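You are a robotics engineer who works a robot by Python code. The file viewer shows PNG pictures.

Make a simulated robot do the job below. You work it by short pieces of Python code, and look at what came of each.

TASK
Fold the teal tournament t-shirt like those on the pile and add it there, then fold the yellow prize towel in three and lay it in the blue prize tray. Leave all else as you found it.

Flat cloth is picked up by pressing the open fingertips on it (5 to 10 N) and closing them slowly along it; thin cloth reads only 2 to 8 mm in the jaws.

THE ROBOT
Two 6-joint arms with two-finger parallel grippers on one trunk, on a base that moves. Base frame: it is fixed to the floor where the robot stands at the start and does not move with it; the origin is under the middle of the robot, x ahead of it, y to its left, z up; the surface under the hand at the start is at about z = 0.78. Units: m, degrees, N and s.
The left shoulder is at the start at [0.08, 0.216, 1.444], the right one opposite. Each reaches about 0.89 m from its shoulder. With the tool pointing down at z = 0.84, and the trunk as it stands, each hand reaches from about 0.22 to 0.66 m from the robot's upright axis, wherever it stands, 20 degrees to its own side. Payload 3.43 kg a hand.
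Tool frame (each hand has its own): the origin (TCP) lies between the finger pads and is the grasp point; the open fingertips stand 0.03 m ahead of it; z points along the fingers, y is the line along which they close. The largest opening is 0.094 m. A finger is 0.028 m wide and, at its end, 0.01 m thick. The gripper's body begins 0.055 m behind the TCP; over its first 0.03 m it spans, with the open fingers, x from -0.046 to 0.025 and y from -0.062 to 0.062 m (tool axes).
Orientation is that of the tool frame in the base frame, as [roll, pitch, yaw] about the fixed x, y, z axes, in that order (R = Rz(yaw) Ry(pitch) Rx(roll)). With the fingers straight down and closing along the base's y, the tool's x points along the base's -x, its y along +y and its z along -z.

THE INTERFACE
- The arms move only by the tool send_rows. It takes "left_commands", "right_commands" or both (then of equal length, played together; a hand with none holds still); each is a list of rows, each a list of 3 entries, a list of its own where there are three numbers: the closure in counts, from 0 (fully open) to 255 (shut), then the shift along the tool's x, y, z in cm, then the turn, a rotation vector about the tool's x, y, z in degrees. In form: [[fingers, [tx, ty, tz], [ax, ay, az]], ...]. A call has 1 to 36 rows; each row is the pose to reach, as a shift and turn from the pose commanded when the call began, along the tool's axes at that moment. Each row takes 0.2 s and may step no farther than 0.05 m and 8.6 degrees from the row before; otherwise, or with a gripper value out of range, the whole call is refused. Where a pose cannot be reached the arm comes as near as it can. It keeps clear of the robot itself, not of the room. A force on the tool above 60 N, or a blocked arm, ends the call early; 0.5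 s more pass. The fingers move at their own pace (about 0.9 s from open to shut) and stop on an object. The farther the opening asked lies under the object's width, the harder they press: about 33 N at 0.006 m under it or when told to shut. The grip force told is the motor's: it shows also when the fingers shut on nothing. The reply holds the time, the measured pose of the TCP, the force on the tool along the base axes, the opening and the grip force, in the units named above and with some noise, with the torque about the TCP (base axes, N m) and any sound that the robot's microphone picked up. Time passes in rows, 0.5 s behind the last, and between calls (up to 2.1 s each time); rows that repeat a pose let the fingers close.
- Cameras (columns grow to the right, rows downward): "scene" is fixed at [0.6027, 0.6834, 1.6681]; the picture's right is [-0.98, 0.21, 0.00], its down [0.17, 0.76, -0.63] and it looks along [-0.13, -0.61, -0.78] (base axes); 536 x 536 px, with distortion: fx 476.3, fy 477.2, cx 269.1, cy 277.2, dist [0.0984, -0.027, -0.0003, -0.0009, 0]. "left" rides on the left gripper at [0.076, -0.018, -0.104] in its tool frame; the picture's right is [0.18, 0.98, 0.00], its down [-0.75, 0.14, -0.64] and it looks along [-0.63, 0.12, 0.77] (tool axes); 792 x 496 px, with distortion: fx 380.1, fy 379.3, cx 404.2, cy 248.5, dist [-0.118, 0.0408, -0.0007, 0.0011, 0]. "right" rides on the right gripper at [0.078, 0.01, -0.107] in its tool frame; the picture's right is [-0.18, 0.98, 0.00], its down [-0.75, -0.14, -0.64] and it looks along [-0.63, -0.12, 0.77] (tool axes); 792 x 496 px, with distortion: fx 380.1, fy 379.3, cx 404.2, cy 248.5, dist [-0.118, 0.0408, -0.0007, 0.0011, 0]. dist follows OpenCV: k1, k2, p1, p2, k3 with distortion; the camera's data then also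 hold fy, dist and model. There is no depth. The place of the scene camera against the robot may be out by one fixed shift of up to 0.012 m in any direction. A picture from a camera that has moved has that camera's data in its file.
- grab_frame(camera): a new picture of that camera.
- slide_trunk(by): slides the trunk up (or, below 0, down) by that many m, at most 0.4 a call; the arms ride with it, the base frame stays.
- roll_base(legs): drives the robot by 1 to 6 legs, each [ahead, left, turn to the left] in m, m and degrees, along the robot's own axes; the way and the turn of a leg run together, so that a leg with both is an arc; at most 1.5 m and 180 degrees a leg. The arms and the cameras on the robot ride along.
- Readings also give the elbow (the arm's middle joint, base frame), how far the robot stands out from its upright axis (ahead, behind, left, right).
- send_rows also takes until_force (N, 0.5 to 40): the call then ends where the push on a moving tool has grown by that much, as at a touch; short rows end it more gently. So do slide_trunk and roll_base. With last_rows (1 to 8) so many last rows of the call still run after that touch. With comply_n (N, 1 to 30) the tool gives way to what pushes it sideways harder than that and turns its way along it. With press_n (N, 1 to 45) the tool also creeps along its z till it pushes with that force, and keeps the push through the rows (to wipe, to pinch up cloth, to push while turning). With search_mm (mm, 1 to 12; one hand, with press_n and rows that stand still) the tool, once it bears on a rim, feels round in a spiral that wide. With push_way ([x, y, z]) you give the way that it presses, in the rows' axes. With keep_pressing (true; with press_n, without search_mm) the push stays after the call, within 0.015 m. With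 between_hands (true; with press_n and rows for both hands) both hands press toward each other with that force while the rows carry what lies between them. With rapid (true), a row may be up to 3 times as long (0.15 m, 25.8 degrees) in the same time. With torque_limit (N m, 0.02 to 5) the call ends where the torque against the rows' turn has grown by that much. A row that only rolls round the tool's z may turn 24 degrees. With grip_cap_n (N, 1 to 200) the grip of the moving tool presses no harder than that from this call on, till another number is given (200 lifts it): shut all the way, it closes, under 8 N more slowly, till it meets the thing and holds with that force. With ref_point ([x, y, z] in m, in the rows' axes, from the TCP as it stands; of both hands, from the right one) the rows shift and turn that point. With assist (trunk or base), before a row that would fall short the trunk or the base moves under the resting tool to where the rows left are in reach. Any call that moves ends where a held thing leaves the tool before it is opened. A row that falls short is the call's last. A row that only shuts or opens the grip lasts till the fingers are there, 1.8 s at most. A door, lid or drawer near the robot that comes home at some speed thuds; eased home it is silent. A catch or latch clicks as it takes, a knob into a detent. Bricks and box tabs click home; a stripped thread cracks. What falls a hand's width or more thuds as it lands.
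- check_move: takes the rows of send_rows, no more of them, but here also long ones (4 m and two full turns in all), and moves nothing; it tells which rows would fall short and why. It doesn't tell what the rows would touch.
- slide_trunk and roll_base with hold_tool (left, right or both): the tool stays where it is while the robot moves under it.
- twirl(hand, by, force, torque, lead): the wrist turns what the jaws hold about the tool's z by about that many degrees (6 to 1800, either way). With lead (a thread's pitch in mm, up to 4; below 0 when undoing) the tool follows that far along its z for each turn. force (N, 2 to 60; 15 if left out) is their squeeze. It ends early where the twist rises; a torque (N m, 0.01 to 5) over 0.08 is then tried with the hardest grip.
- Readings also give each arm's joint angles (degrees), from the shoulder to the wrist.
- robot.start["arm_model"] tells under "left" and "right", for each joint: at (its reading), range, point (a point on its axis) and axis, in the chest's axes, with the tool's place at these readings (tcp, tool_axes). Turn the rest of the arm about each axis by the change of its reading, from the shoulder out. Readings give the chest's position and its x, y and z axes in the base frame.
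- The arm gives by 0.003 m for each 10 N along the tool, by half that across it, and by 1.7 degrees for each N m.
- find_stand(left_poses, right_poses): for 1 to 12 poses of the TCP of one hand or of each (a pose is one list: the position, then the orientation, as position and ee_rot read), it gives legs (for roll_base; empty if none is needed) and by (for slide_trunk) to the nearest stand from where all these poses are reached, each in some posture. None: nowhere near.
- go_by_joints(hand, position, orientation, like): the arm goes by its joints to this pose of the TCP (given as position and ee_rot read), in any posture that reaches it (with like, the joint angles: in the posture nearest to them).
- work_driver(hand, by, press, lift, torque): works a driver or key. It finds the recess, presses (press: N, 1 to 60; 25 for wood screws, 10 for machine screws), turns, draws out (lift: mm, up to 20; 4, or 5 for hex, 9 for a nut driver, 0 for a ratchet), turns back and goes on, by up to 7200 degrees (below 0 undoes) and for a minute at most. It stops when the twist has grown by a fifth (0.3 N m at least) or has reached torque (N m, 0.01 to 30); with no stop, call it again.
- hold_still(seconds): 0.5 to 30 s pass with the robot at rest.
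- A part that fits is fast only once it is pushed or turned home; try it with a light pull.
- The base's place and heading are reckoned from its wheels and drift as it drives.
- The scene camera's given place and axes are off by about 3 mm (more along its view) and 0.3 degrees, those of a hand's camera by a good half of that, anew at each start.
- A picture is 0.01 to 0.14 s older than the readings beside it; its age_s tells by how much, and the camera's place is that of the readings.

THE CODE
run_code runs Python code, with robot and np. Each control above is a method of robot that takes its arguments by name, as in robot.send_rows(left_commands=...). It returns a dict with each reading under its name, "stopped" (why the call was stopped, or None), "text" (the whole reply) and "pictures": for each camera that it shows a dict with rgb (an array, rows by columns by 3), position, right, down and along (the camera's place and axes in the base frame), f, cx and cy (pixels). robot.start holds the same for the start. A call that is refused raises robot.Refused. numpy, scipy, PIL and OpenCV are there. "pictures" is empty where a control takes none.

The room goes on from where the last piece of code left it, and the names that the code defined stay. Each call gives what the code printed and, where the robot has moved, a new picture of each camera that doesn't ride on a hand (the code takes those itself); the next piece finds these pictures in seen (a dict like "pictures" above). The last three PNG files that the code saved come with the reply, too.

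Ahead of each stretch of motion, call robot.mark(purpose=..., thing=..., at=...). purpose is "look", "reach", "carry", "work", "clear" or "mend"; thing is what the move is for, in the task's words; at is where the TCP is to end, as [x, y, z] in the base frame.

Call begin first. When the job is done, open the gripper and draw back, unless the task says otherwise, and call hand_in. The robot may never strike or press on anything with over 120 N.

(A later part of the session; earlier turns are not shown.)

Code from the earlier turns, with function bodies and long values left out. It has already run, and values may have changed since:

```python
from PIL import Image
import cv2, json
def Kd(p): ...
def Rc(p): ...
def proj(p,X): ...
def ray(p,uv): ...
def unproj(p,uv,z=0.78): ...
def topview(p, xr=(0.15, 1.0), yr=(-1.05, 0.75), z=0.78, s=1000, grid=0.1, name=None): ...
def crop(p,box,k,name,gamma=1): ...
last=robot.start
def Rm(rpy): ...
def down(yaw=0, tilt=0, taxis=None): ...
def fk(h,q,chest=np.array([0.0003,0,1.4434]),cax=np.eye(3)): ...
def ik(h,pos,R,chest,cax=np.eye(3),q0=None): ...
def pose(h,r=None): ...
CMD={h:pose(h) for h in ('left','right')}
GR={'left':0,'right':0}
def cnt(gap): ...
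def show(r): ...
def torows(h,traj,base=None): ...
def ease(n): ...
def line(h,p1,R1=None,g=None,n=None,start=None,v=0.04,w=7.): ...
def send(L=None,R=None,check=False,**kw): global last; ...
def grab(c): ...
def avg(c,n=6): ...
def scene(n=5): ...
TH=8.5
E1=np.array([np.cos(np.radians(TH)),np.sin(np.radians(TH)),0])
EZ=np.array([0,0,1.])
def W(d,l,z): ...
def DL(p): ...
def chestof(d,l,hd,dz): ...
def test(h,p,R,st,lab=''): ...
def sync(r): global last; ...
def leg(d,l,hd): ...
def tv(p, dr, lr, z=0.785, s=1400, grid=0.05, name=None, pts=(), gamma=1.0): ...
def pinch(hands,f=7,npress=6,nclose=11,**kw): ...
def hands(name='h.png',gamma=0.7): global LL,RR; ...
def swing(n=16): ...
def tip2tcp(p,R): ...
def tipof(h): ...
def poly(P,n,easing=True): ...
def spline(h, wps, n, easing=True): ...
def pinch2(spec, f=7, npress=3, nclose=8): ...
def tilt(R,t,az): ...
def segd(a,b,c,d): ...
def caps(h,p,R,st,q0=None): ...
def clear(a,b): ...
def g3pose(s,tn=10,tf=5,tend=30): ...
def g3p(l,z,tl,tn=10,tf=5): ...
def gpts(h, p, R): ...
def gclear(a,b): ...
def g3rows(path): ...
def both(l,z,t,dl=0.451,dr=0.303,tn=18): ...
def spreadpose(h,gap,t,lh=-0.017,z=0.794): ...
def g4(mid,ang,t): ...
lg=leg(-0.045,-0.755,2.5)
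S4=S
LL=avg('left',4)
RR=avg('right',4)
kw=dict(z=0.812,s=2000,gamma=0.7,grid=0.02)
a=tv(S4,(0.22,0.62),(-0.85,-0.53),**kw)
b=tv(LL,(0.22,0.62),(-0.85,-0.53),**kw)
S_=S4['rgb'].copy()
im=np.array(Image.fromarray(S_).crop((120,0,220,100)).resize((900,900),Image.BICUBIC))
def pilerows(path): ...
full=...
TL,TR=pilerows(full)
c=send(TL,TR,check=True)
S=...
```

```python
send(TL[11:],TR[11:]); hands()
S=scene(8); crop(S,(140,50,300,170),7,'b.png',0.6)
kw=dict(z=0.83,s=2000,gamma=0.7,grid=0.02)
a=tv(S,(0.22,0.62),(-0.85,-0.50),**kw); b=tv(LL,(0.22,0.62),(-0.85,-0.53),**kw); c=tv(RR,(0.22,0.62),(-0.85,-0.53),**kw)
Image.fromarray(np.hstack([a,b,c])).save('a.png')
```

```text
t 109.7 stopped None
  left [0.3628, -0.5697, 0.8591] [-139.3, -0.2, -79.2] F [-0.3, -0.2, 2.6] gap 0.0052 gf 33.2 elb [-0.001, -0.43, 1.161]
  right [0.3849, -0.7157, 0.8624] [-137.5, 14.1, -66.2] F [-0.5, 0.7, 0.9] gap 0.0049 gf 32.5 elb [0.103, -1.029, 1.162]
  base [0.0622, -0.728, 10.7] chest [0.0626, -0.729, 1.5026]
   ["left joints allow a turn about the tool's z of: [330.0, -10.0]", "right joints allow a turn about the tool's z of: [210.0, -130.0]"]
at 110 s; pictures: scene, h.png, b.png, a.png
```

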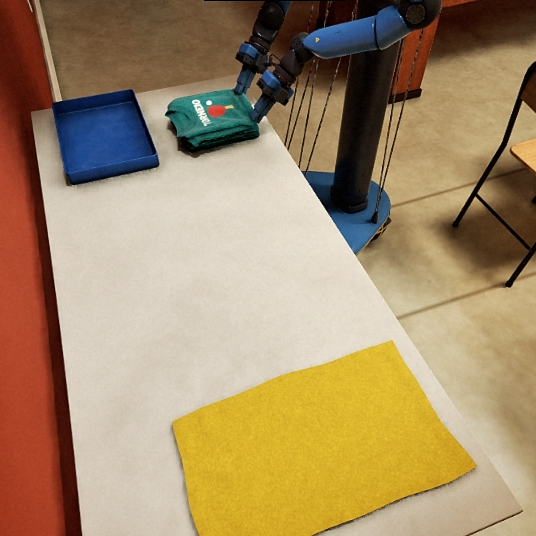

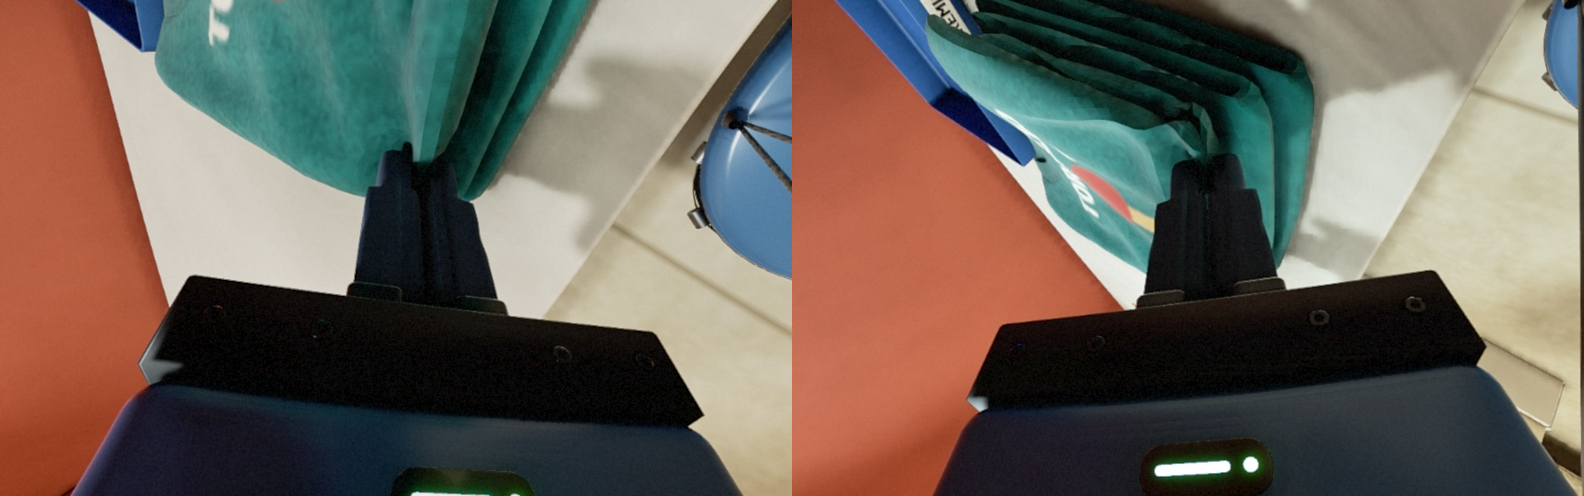

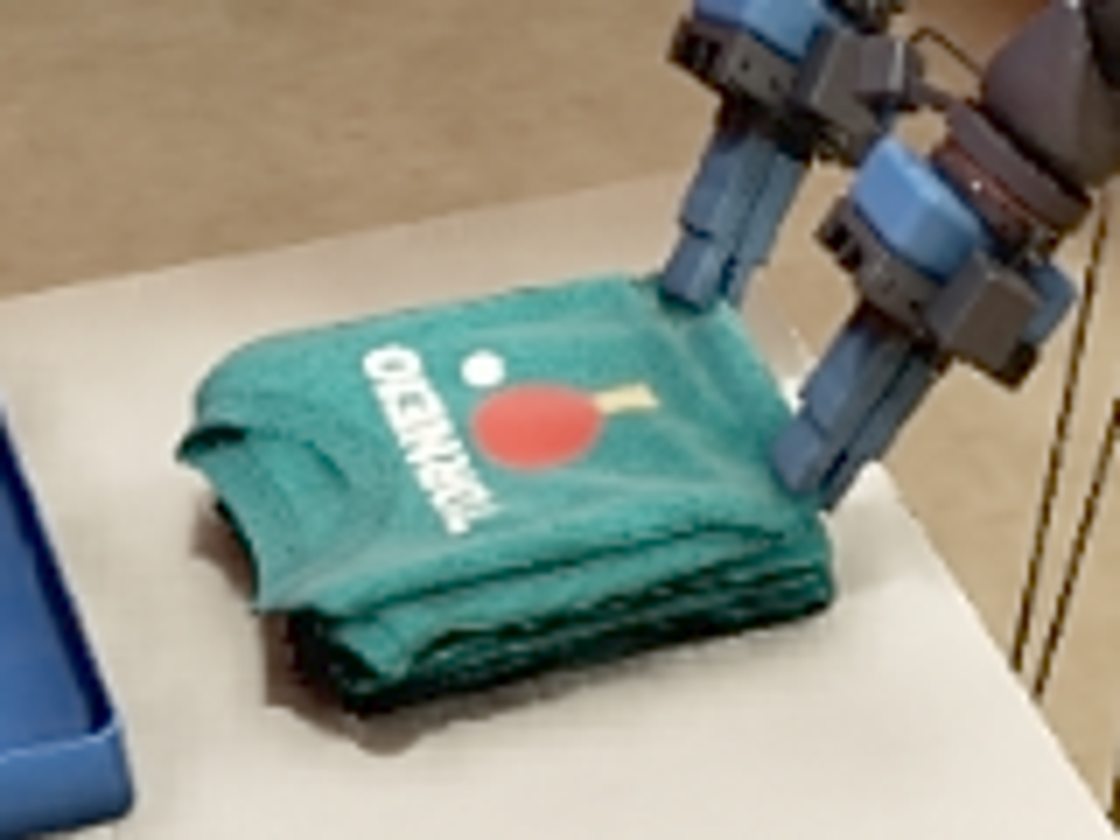

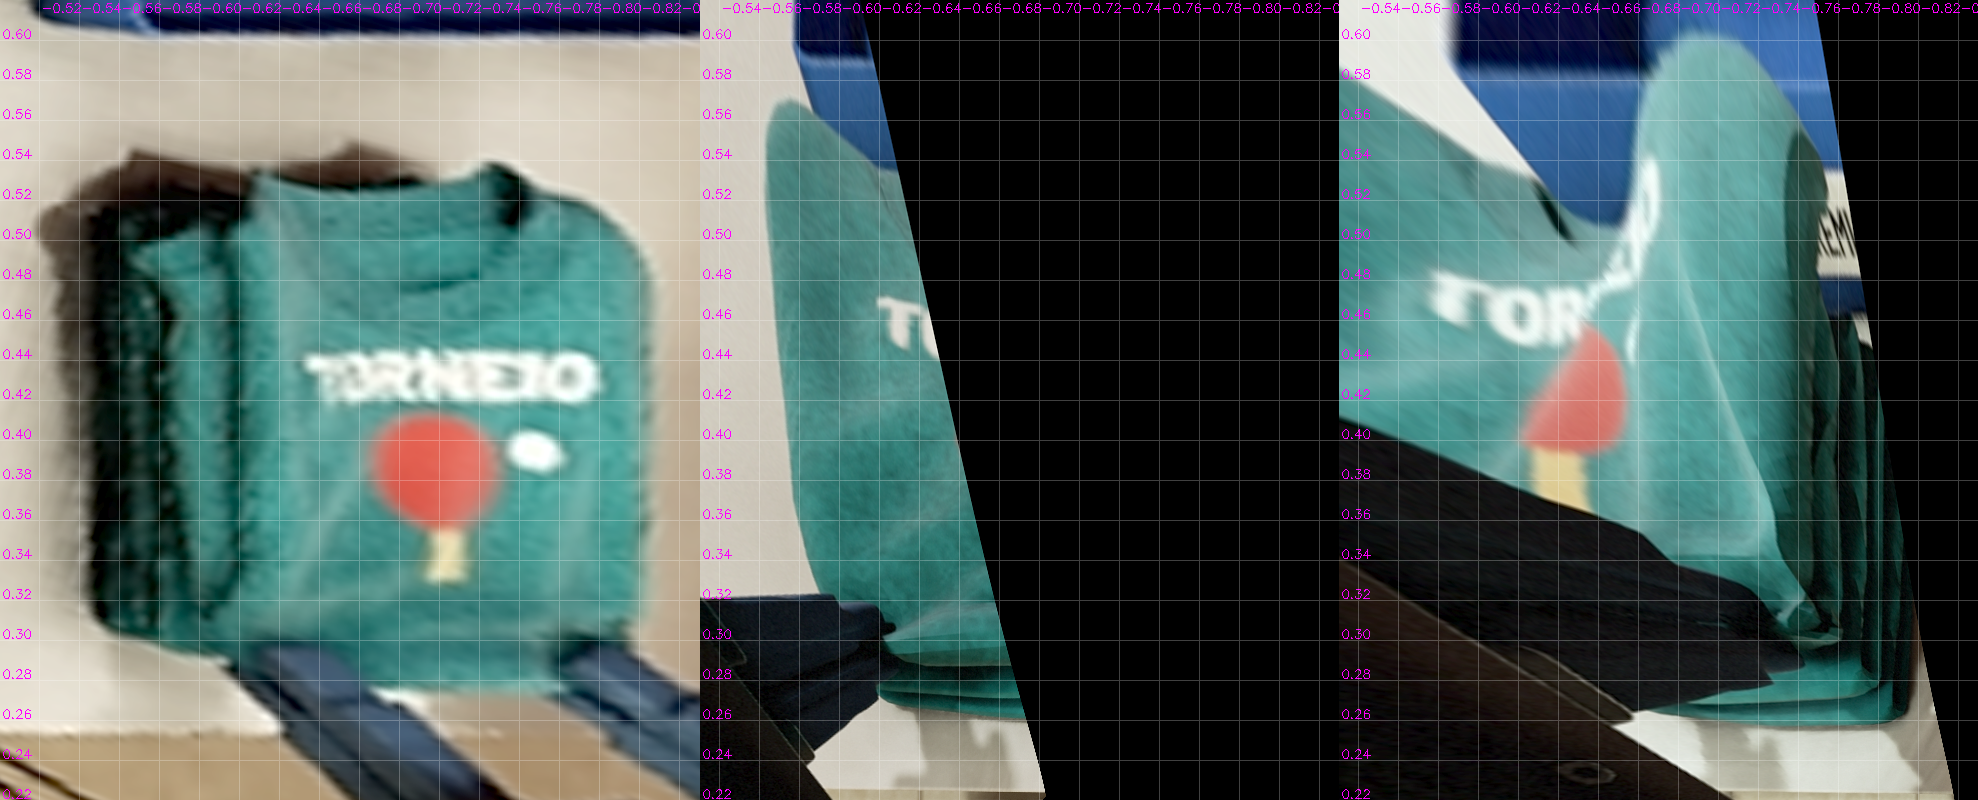

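```python
G1=cnt(0.028)
T={}
tA=g4(W(0.292,-0.686,0.833),92.3,41); tB=g4(W(0.262,-0.687,0.842),92.3,32); tC=g4(W(0.262,-0.687,0.885),92.3,22); tD=g4(W(0.33,-0.684,0.93),92.3,15)
for i,h in enumerate(('left','right')):
    T[h]=[(tA[i][0],tA[i][1],255),(tA[i][0],tA[i][1],cnt(0.016)),(tA[i][0],tA[i][1],G1),(tA[i][0],tA[i][1],G1)]
    sv=(CMD[h],GR[h]); CMD[h]=T[h][-1][:2]; GR[h]=G1
    T[h]+=spline(h,[(t[i][0],t[i][1],G1) for t in (tB,tC,tD)],9)
    CMD[h],GR[h]=sv
c=send(T['left'],T['right'],check=True)
if 'every row' in c['text']:
    robot.mark(purpose='clear',thing='teal tournament t-shirt',at=[float(v) for v in T['left'][-1][0]])
    send(T['left'],T['right']); hands()
    S=scene(8); crop(S,(140,50,300,170),7,'b.png',0.6)
    kw=dict(z=0.84,s=2000,gamma=0.7,grid=0.02)
    a=tv(S,(0.22,0.62),(-0.85,-0.50),**kw); b=tv(LL,(0.22,0.62),(-0.85,-0.53),**kw); c=tv(RR,(0.22,0.62),(-0.85,-0.53),**kw)
    Image.fromarray(np.hstack([a,b,c])).save('a.png')
```

```text
every row is in reach
t 114.2 stopped None
  left [0.4101, -0.5594, 0.9574] [-165.4, -0.1, -79.2] F [-0.7, -1.1, 1.0] gap 0.0278 gf 0.0 elb [0.05, -0.489, 1.142]
  right [0.431, -0.707, 0.9598] [-164.1, 18.0, -74.0] F [-0.4, 1.0, 2.0] gap 0.0278 gf 0.0 elb [0.13, -0.961, 1.144]
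  base [0.0622, -0.728, 10.7] chest [0.0624, -0.729, 1.5026]
   ["left joints allow a turn about the tool's z of: [280.0, -50.0]", "right joints allow a turn about the tool's z of: [240.0, -100.0]"]
at 114 s; pictures: scene, h.png, b.png, a.png
```

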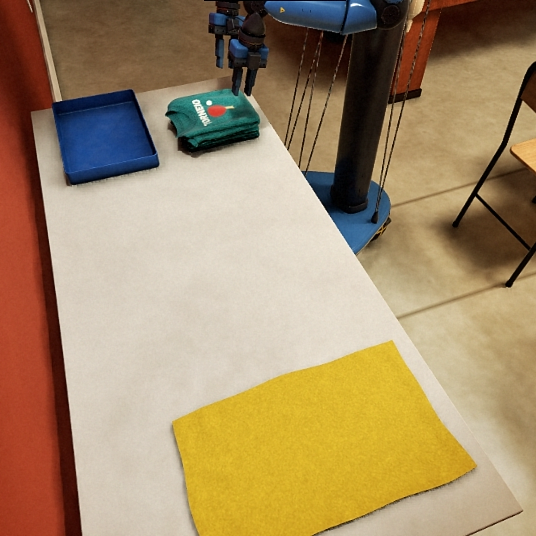

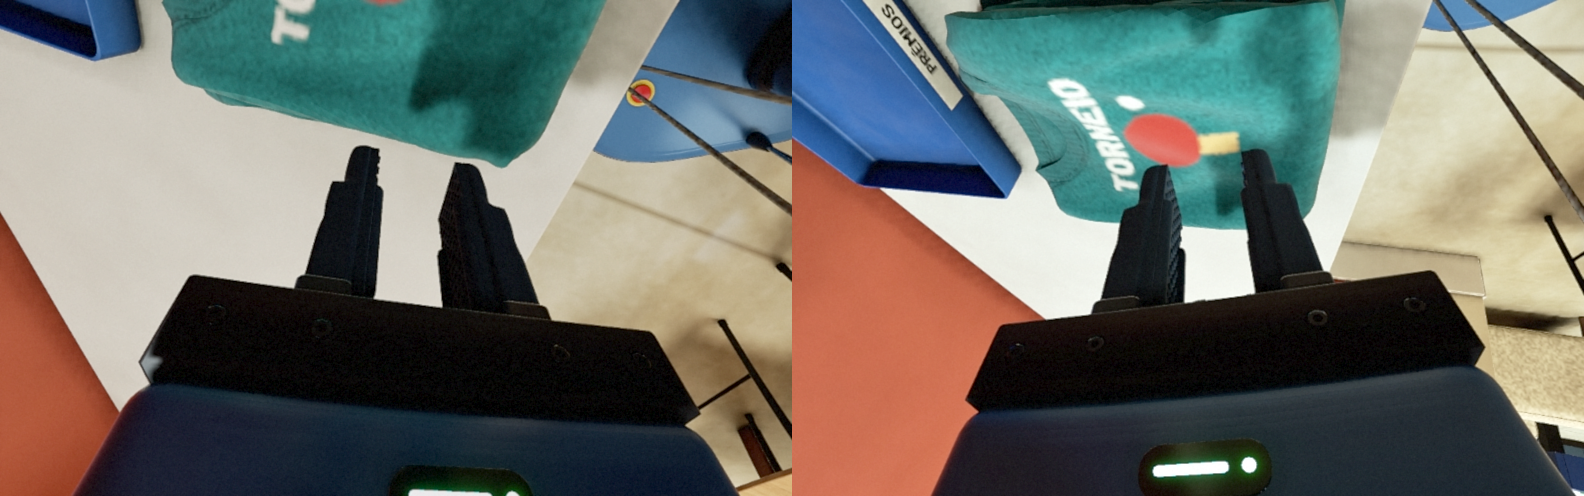

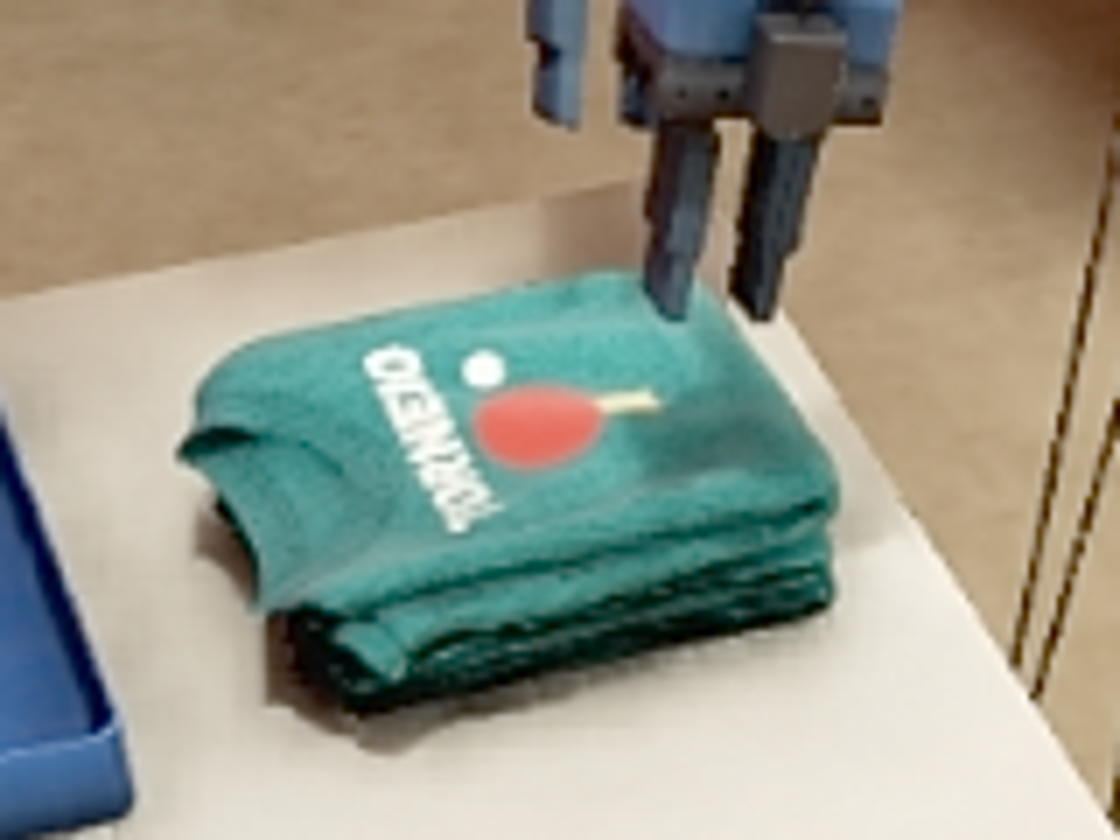

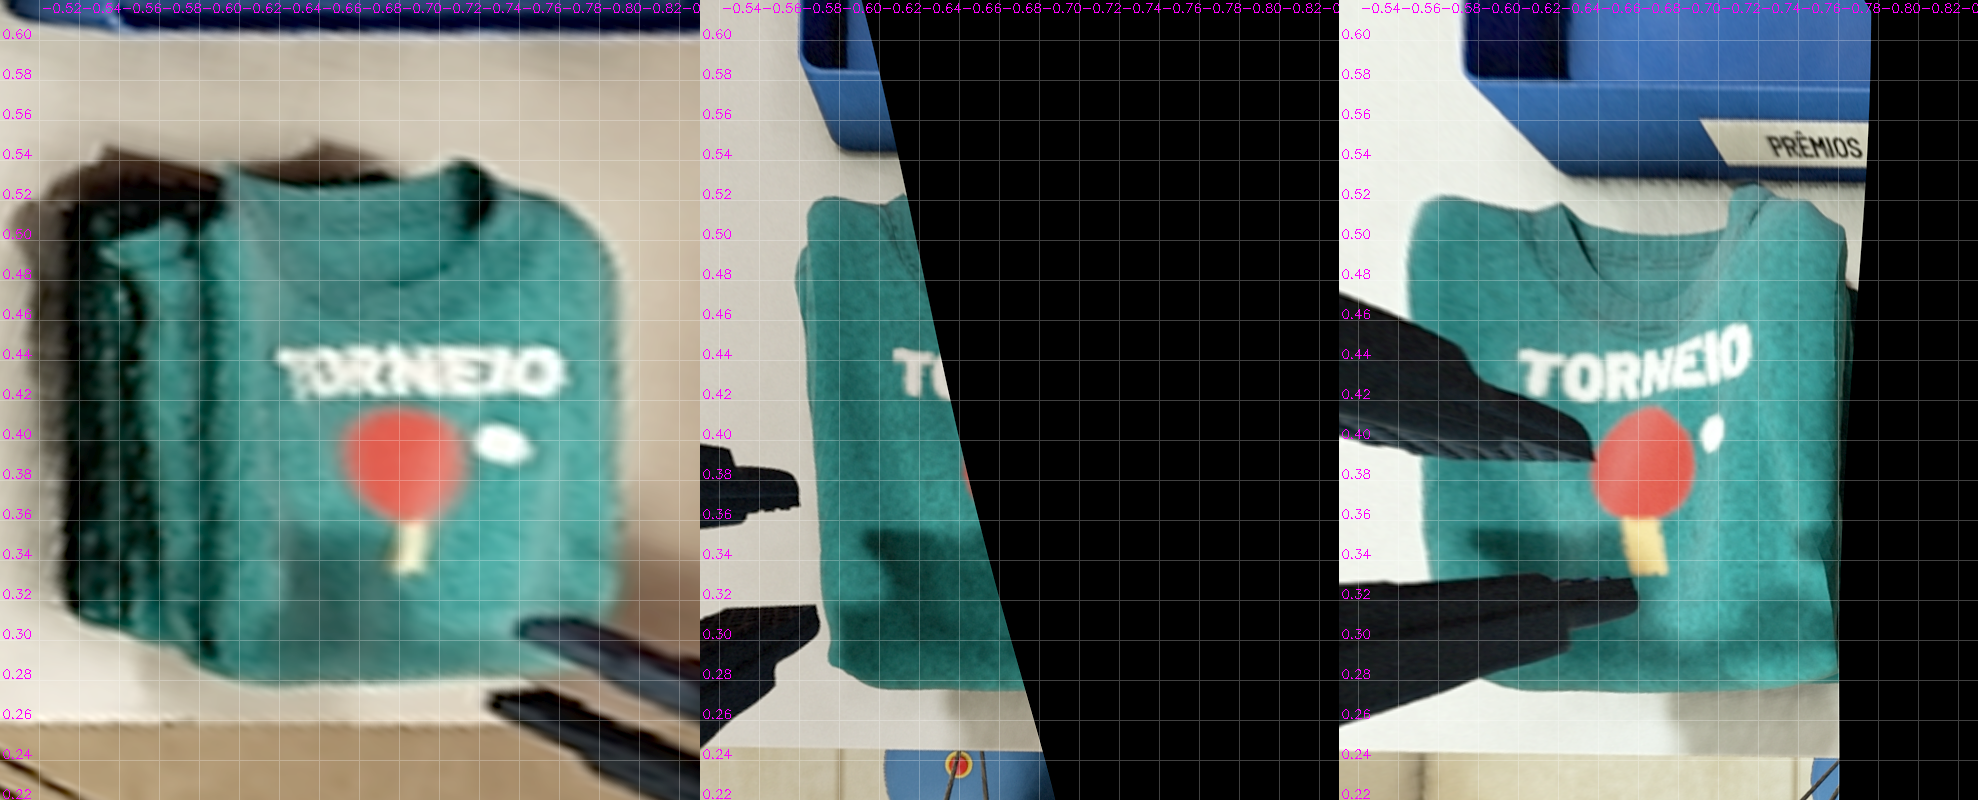

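```python
def patpose(d,z,l=-0.678): 
    a,b=g4(W(d,l,z),92.3,0); return a,b
T={}
p1=patpose(0.44,0.885); p2=patpose(0.445,0.838)
for i,h in enumerate(('left','right')):
    T[h]=spline(h,[(p1[i][0],p1[i][1],0),(p2[i][0],p2[i][1],0)],8)
c=send(T['left'],T['right'],check=True)
if 'every row' in c['text']:
    robot.mark(purpose='work',thing='teal tournament t-shirt',at=[float(v) for v in T['left'][-1][0]])
    send(T['left'],T['right'])
    send([(*CMD['left'],0)]*7,[(*CMD['right'],0)]*7,press_n=5)
    print(DL(tipof('left')),DL(tipof('right')))
    hands()
    S=scene(8); crop(S,(140,50,300,170),7,'b.png',0.6)
```

```text
every row is in reach
t 116.4 stopped None
  left [0.5302, -0.5349, 0.8663] [179.4, 0.1, -79.1] F [-0.7, -2.2, 3.2] gap 0.094 gf 0.0 elb [0.226, -0.512, 1.161]
  right [0.5518, -0.6824, 0.8693] [179.7, 18.8, -78.8] F [0.6, 0.2, 2.4] gap 0.0934 gf 0.1 elb [0.289, -0.876, 1.158]
  base [0.0622, -0.728, 10.7] chest [0.0627, -0.7291, 1.5026]
   ["left joints allow a turn about the tool's z of: [270.0, -60.0]", "right joints allow a turn about the tool's z of: [250.0, -90.0]"]
t 118.1 stopped None
  left [0.5304, -0.5351, 0.8626] [179.4, 0.1, -79.1] F [-0.8, -1.9, 3.4] gap 0.094 gf 0.0 elb [0.228, -0.512, 1.161]
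  right [0.552, -0.6816, 0.8664] [179.7, 18.7, -78.8] F [0.7, -0.2, 4.2] gap 0.0934 gf 0.0 elb [0.29, -0.875, 1.159]
  base [0.0622, -0.728, 10.7] chest [0.0626, -0.7291, 1.5026]
   ["left joints allow a turn about the tool's z of: [270.0, -60.0]", "right joints allow a turn about the tool's z of: [250.0, -90.0]"]
[ 0.445 -0.608  0.833] [ 0.445 -0.746  0.838]
at 118 s; pictures: scene, h.png, b.png
```

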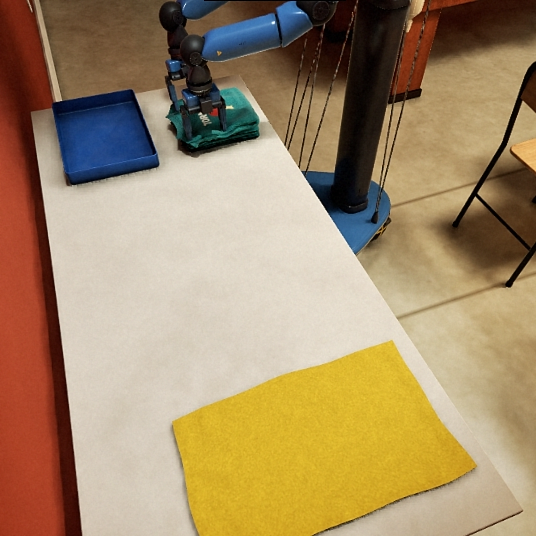

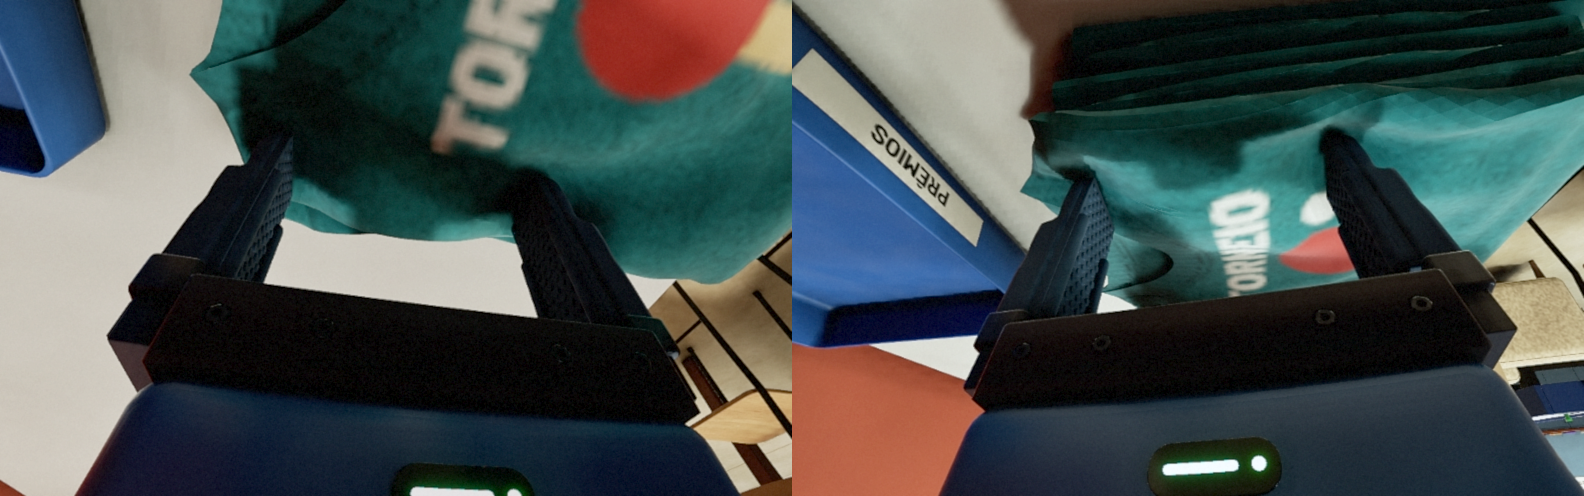

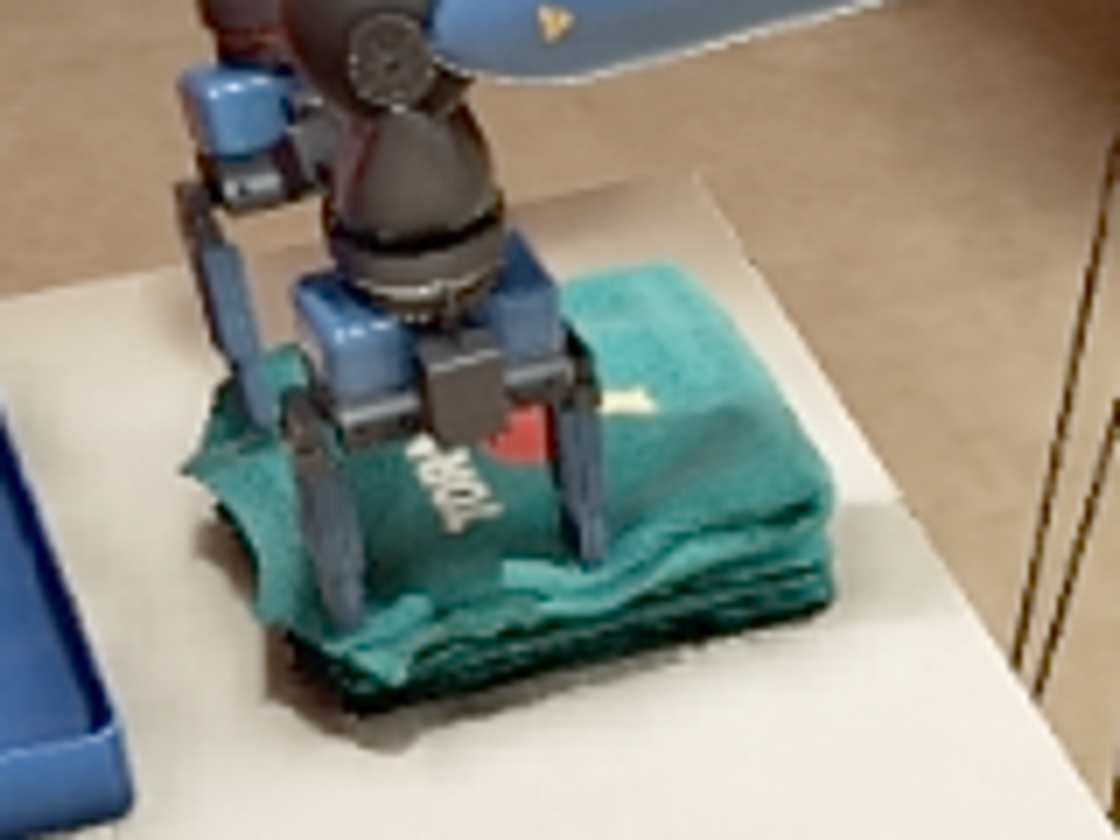

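```python
bx,by,ba=last['robot x, y, heading']; B=np.array([bx,by,0]); F=np.array([np.cos(np.radians(ba)),np.sin(np.radians(ba)),0]); LF=np.array([-F[1],F[0],0])
GT=cnt(0.036)
T={}
for h,sg in (('left',1),('right',-1)):
    p,R=CMD[h]; Rn=down(ba+90)
    T[h]=spline(h,[(p+0.045*EZ,R,0),(B+0.30*F+sg*0.11*LF+0.925*EZ,Rn,GT)],9)
c=send(T['left'],T['right'],check=True)
print(min(gclear(a,b) for a,b in zip(T['left'],T['right'])))
if 'every row' in c['text']:
    robot.mark(purpose='clear',thing='teal tournament t-shirt',at=[float(v) for v in T['left'][-1][0]])
    send(T['left'],T['right']); hands()
    S=scene(8); crop(S,(140,50,300,170),7,'b.png',0.6)
    tv(S,(0.2,0.82),(0.08,0.58),z=0.783,s=1600,name='a.png')
```

```text
every row is in reach
0.026581762781449997
t 120.5 stopped None
  left [0.3365, -0.5642, 0.9246] [179.9, 0.0, -79.2] F [-0.9, -1.7, 1.1] gap 0.0357 gf 0.2 elb [0.028, -0.483, 1.147]
  right [0.3762, -0.7792, 0.9239] [-179.7, 0.0, -79.5] F [1.0, 1.4, 2.3] gap 0.0362 gf 0.0 elb [0.12, -0.972, 1.147]
  base [0.0622, -0.728, 10.7] chest [0.0631, -0.7288, 1.5026]
   ["left joints allow a turn about the tool's z of: [280.0, -50.0]", "right joints allow a turn about the tool's z of: [230.0, -100.0]"]
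at 120 s; pictures: scene, h.png, b.png, a.png
```

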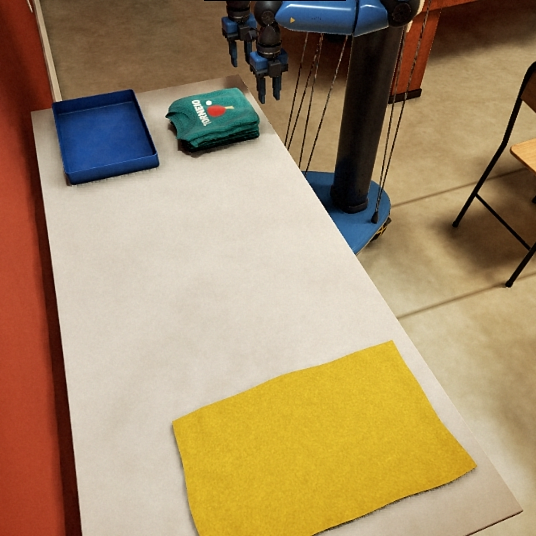

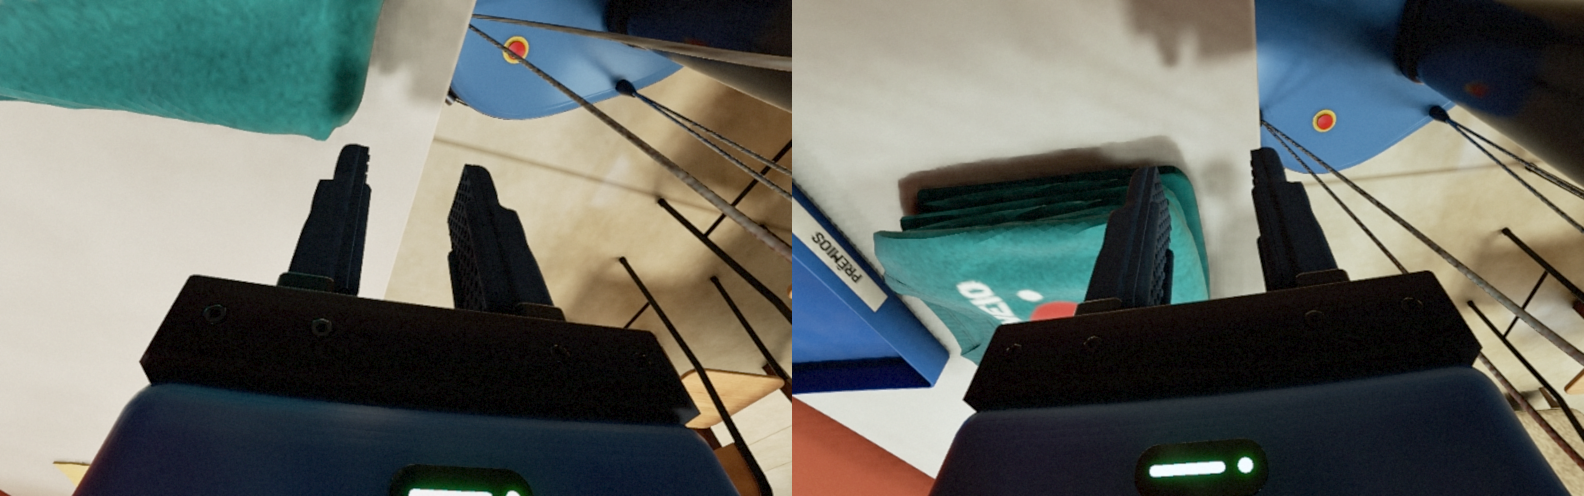

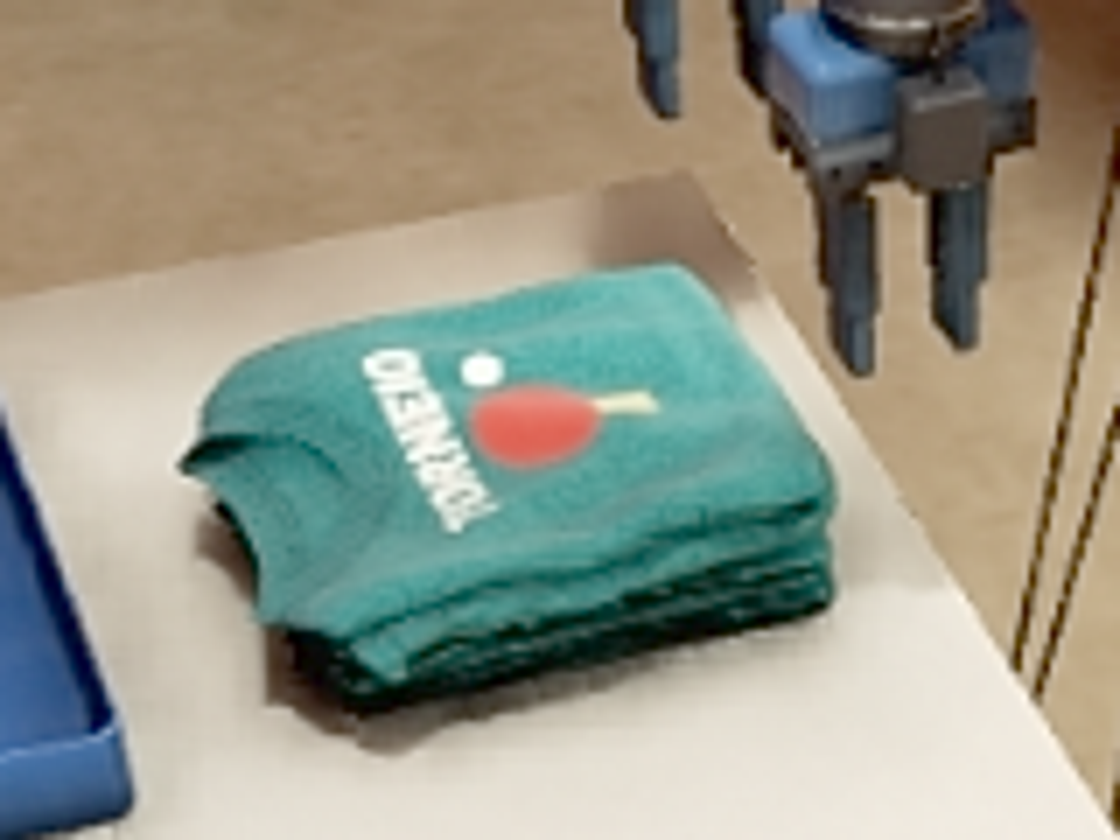

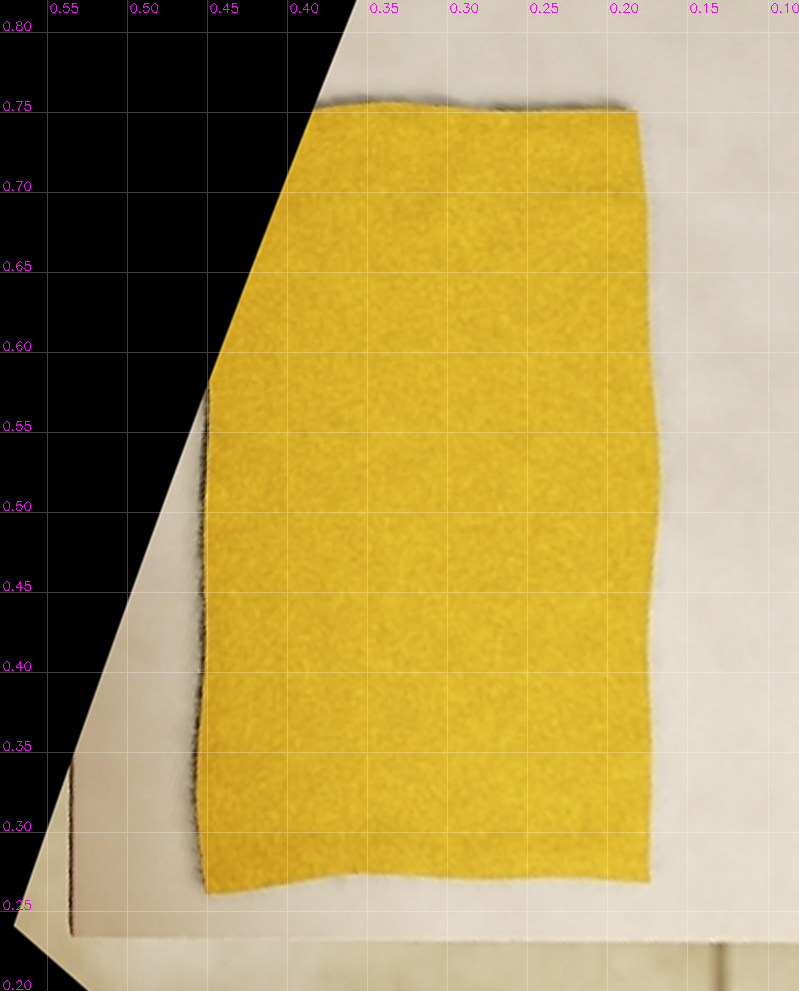

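```python
def tri(views):
    A=np.zeros((3,3)); b=np.zeros(3)
    for p,uv in views:
        v=ray(p,uv)[0]; M=np.eye(3)-np.outer(v,v); A+=M; b+=M@np.array(p['position'])
    return np.linalg.solve(A,b)
e=tri([(LL,(516,50)),(RR,(1324-792,121))]); print('estop',DL(e),(e-B)@F,(e-B)@LF)
for uv in [(452,92),(470,110),(510,120),(560,113),(680,68)]:
    q=unproj(LL,uv,e[2]-0.03)[0]; print(uv,round((q-B)@F,3),round((q-B)@LF,3))
# tray rim and foot in the scene picture
for nm,uv in [('rim NL',(470,462)),('rim FL',(198,520)),('rim FR',(158,310)),('rim NR',(398,269))]:
    print(nm,[DL(unproj(S,(np.array(uv)+.5)/3-.5,z)[0]) for z in (0.82,0.83)])
for nm,uv in [('foot NL',(476,498)),('foot FL',(214,553))]:
    print(nm,DL(unproj(S,(np.array(uv)+.5)/3-.5,0.78)[0]))
tv(S,(0.55,0.95),(-1.0,-0.5),z=0.825,s=2000,name='a.png',gamma=0.7)
print('rim by hand cams',DL(unproj(RR,(948-792,352),0.825)[0]),DL(unproj(RR,(948-792,352),0.78)[0]),DL(unproj(RR,(935-792,387),0.825)[0]))
```

```text
estop [ 0.037 -0.582  0.28 ] 0.08836134771197889 0.14409999222206313
(452, 92) 0.178 0.252
(470, 110) 0.132 0.28
(510, 120) 0.042 0.284
(560, 113) -0.057 0.247
(680, 68) -0.26 0.106
rim NL [array([ 0.603, -0.585,  0.82 ]), array([ 0.604, -0.571,  0.83 ])]
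rim FL [array([ 0.849, -0.583,  0.82 ]), array([ 0.847, -0.569,  0.83 ])]
rim FR [array([ 0.846, -0.936,  0.82 ]), array([ 0.844, -0.919,  0.83 ])]
rim NR [array([ 0.6  , -0.936,  0.82 ]), array([ 0.602, -0.918,  0.83 ])]
foot NL [ 0.605 -0.584  0.78 ]
foot FL [ 0.848 -0.586  0.78 ]
rim by hand cams [ 0.54  -0.637  0.825] [ 0.604 -0.578  0.78 ] [ 0.599 -0.574  0.825]
at 120 s; pictures: a.png
```

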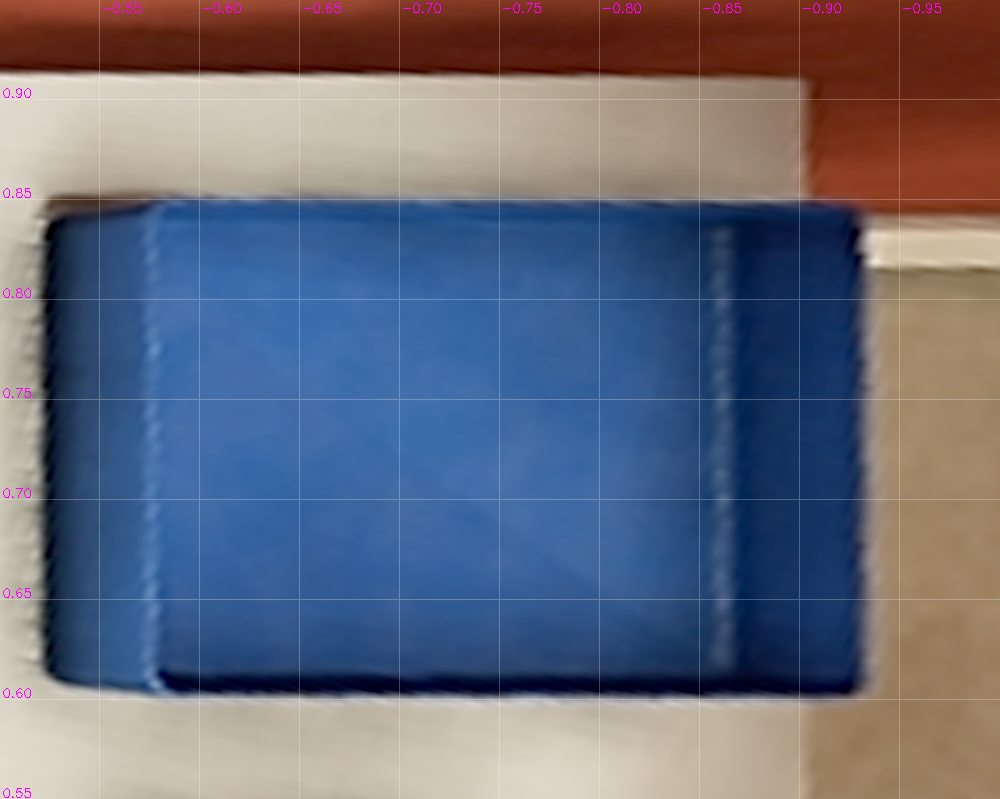

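```python
S5=S
robot.mark(purpose='reach',thing='yellow prize towel',at=[float(v) for v in W(0.30,0.425,0.925)])
lg=leg(0.015,0.325,0); print(lg)
sync(robot.roll_base(legs=[lg]))
print(DL(tipof('left')),DL(tipof('right')))
hands()
kw=dict(z=0.783,s=1800,gamma=0.8,grid=0.02)
a=tv(LL,(0.2,0.6),(0.12,0.58),**kw); b=tv(RR,(0.2,0.6),(0.12,0.58),**kw)
Image.fromarray(np.hstack([a,b])).save('a.png')
```

```text
[0.08132009406250423, 1.0528949552237514, -2.1999999999999993]
t 131.1 stopped stopped in leg 1: the robot was blocked (the scanner: something stands in the base's way); the commanded pose is now the measured one
  left [0.2449, 0.4362, 0.9246] [179.9, 0.0, -81.9] F [-2.9, -1.2, 1.6] gap 0.0357 gf 0.1 elb [-0.059, 0.532, 1.146]
  right [0.2742, 0.2193, 0.9242] [-179.8, 0.0, -82.2] F [1.0, 1.5, 1.1] gap 0.0362 gf 0.0 elb [0.009, 0.039, 1.146]
  base [-0.038, 0.2843, 8.0] chest [-0.0365, 0.2848, 1.5026]
   ['stops so far: 1', "stopped in leg 1: the robot was blocked (the scanner: something stands in the base's way); the commanded pose is now the measured one"]
[0.307 0.395 0.895] [0.304 0.176 0.894]
at 131 s; pictures: scene, h.png, a.png
```

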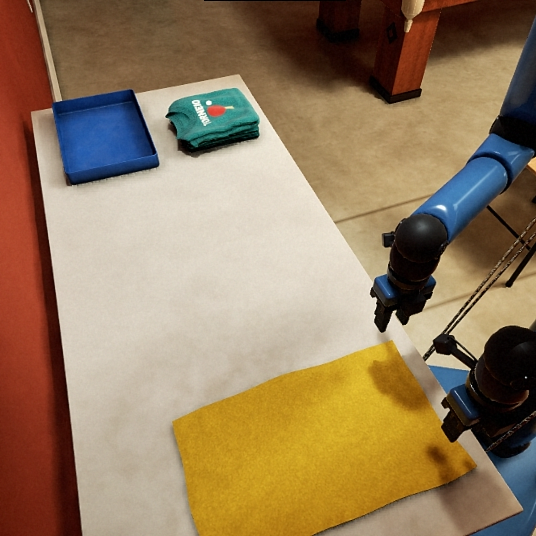

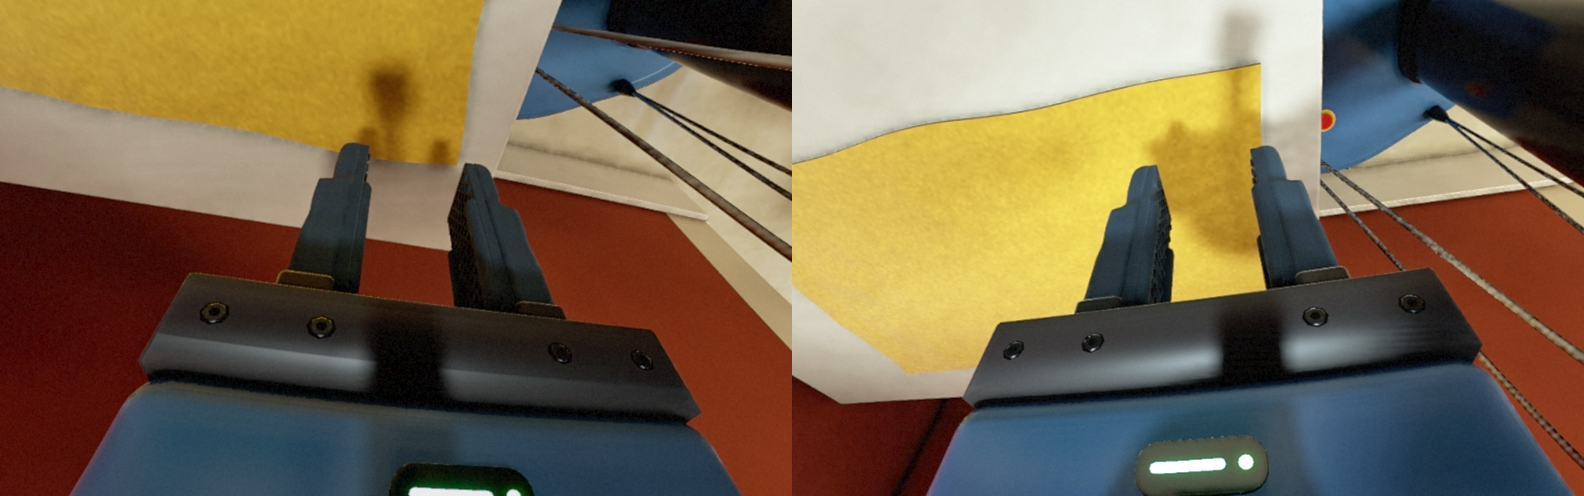

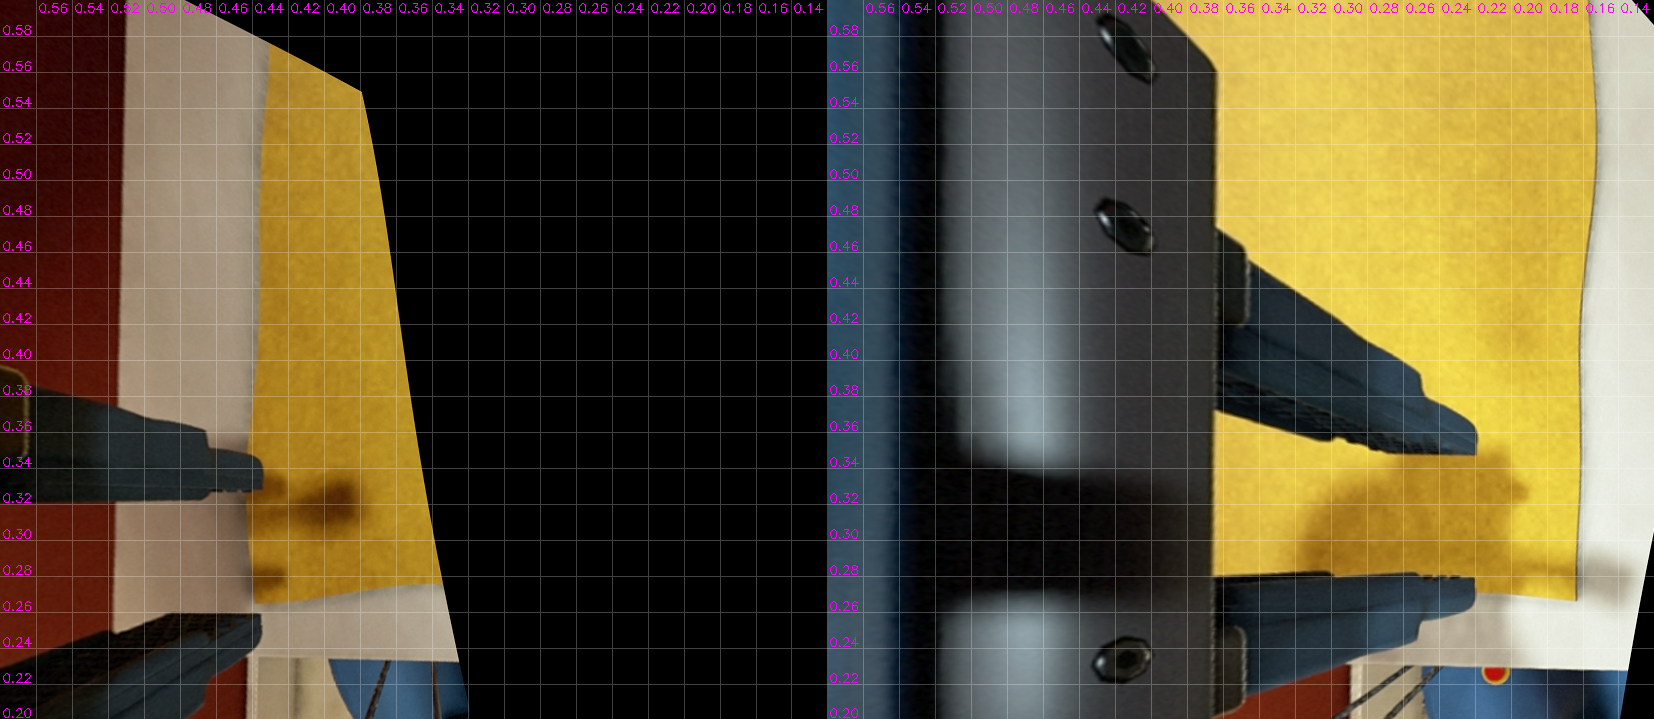

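```python
YW=TH+90-1.1
PL=W(0.291,0.412,0.8145); PR=W(0.293,0.190,0.8145)
robot.mark(purpose='reach',thing='yellow prize towel',at=[float(v) for v in PL])
sync(robot.slide_trunk(by=-0.102))
send(spline('left',[(PL+0.006*EZ,down(YW),GT),(PL,down(YW),GT)],4),spline('right',[(PR+0.006*EZ,down(YW),GT),(PR,down(YW),GT)],4))
pinch2({'left':0.015*E1,'right':0.015*E1},f=7,npress=3,nclose=8)
hands()
print(DL(tipof('left')),DL(tipof('right')))
```

```text
t 132.8 stopped None
  left [0.2449, 0.4364, 0.8233] [179.9, 0.0, -81.9] F [-2.7, -1.0, 0.9] gap 0.0357 gf 0.0 elb [-0.059, 0.5319, 1.045]
  right [0.2742, 0.2192, 0.8226] [-179.8, 0.0, -82.2] F [0.8, 0.3, 1.2] gap 0.0362 gf 0.0 elb [0.009, 0.04, 1.045]
  base [-0.038, 0.2843, 8.0] chest [-0.0367, 0.2848, 1.4009]
   ['stops so far: 1']
t 134.0 stopped None
  left [0.2269, 0.4505, 0.8146] [179.8, 0.0, -82.5] F [-2.9, -0.9, 5.2] gap 0.0357 gf 0.1 elb [-0.079, 0.535, 1.05]
  right [0.2615, 0.2312, 0.8151] [180.0, 0.0, -82.6] F [1.1, 0.7, 3.1] gap 0.0362 gf 0.2 elb [0.011, 0.034, 1.045]
  base [-0.038, 0.2843, 8.0] chest [-0.0367, 0.2849, 1.4011]
   ["left joints allow a turn about the tool's z of: [280.0, -60.0]", "right joints allow a turn about the tool's z of: [230.0, -110.0]", 'stops so far: 1']
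t 137.3 stopped None
  left [0.2408, 0.4517, 0.8142] [-179.9, -0.3, -82.5] F [-4.5, -2.6, 7.4] gap 0.0038 gf 33.2 elb [-0.068, 0.529, 1.047]
  right [0.2755, 0.2342, 0.8145] [179.9, 0.0, -82.4] F [-2.7, 1.2, 7.5] gap 0.0043 gf 33.0 elb [0.021, 0.044, 1.042]
  base [-0.038, 0.2843, 8.0] chest [-0.0379, 0.2847, 1.401]
   ["left joints allow a turn about the tool's z of: [280.0, -60.0]", "right joints allow a turn about the tool's z of: [230.0, -110.0]", 'stops so far: 1']
[0.305 0.411 0.784] [0.307 0.191 0.785]
at 137 s; pictures: scene, h.png
```

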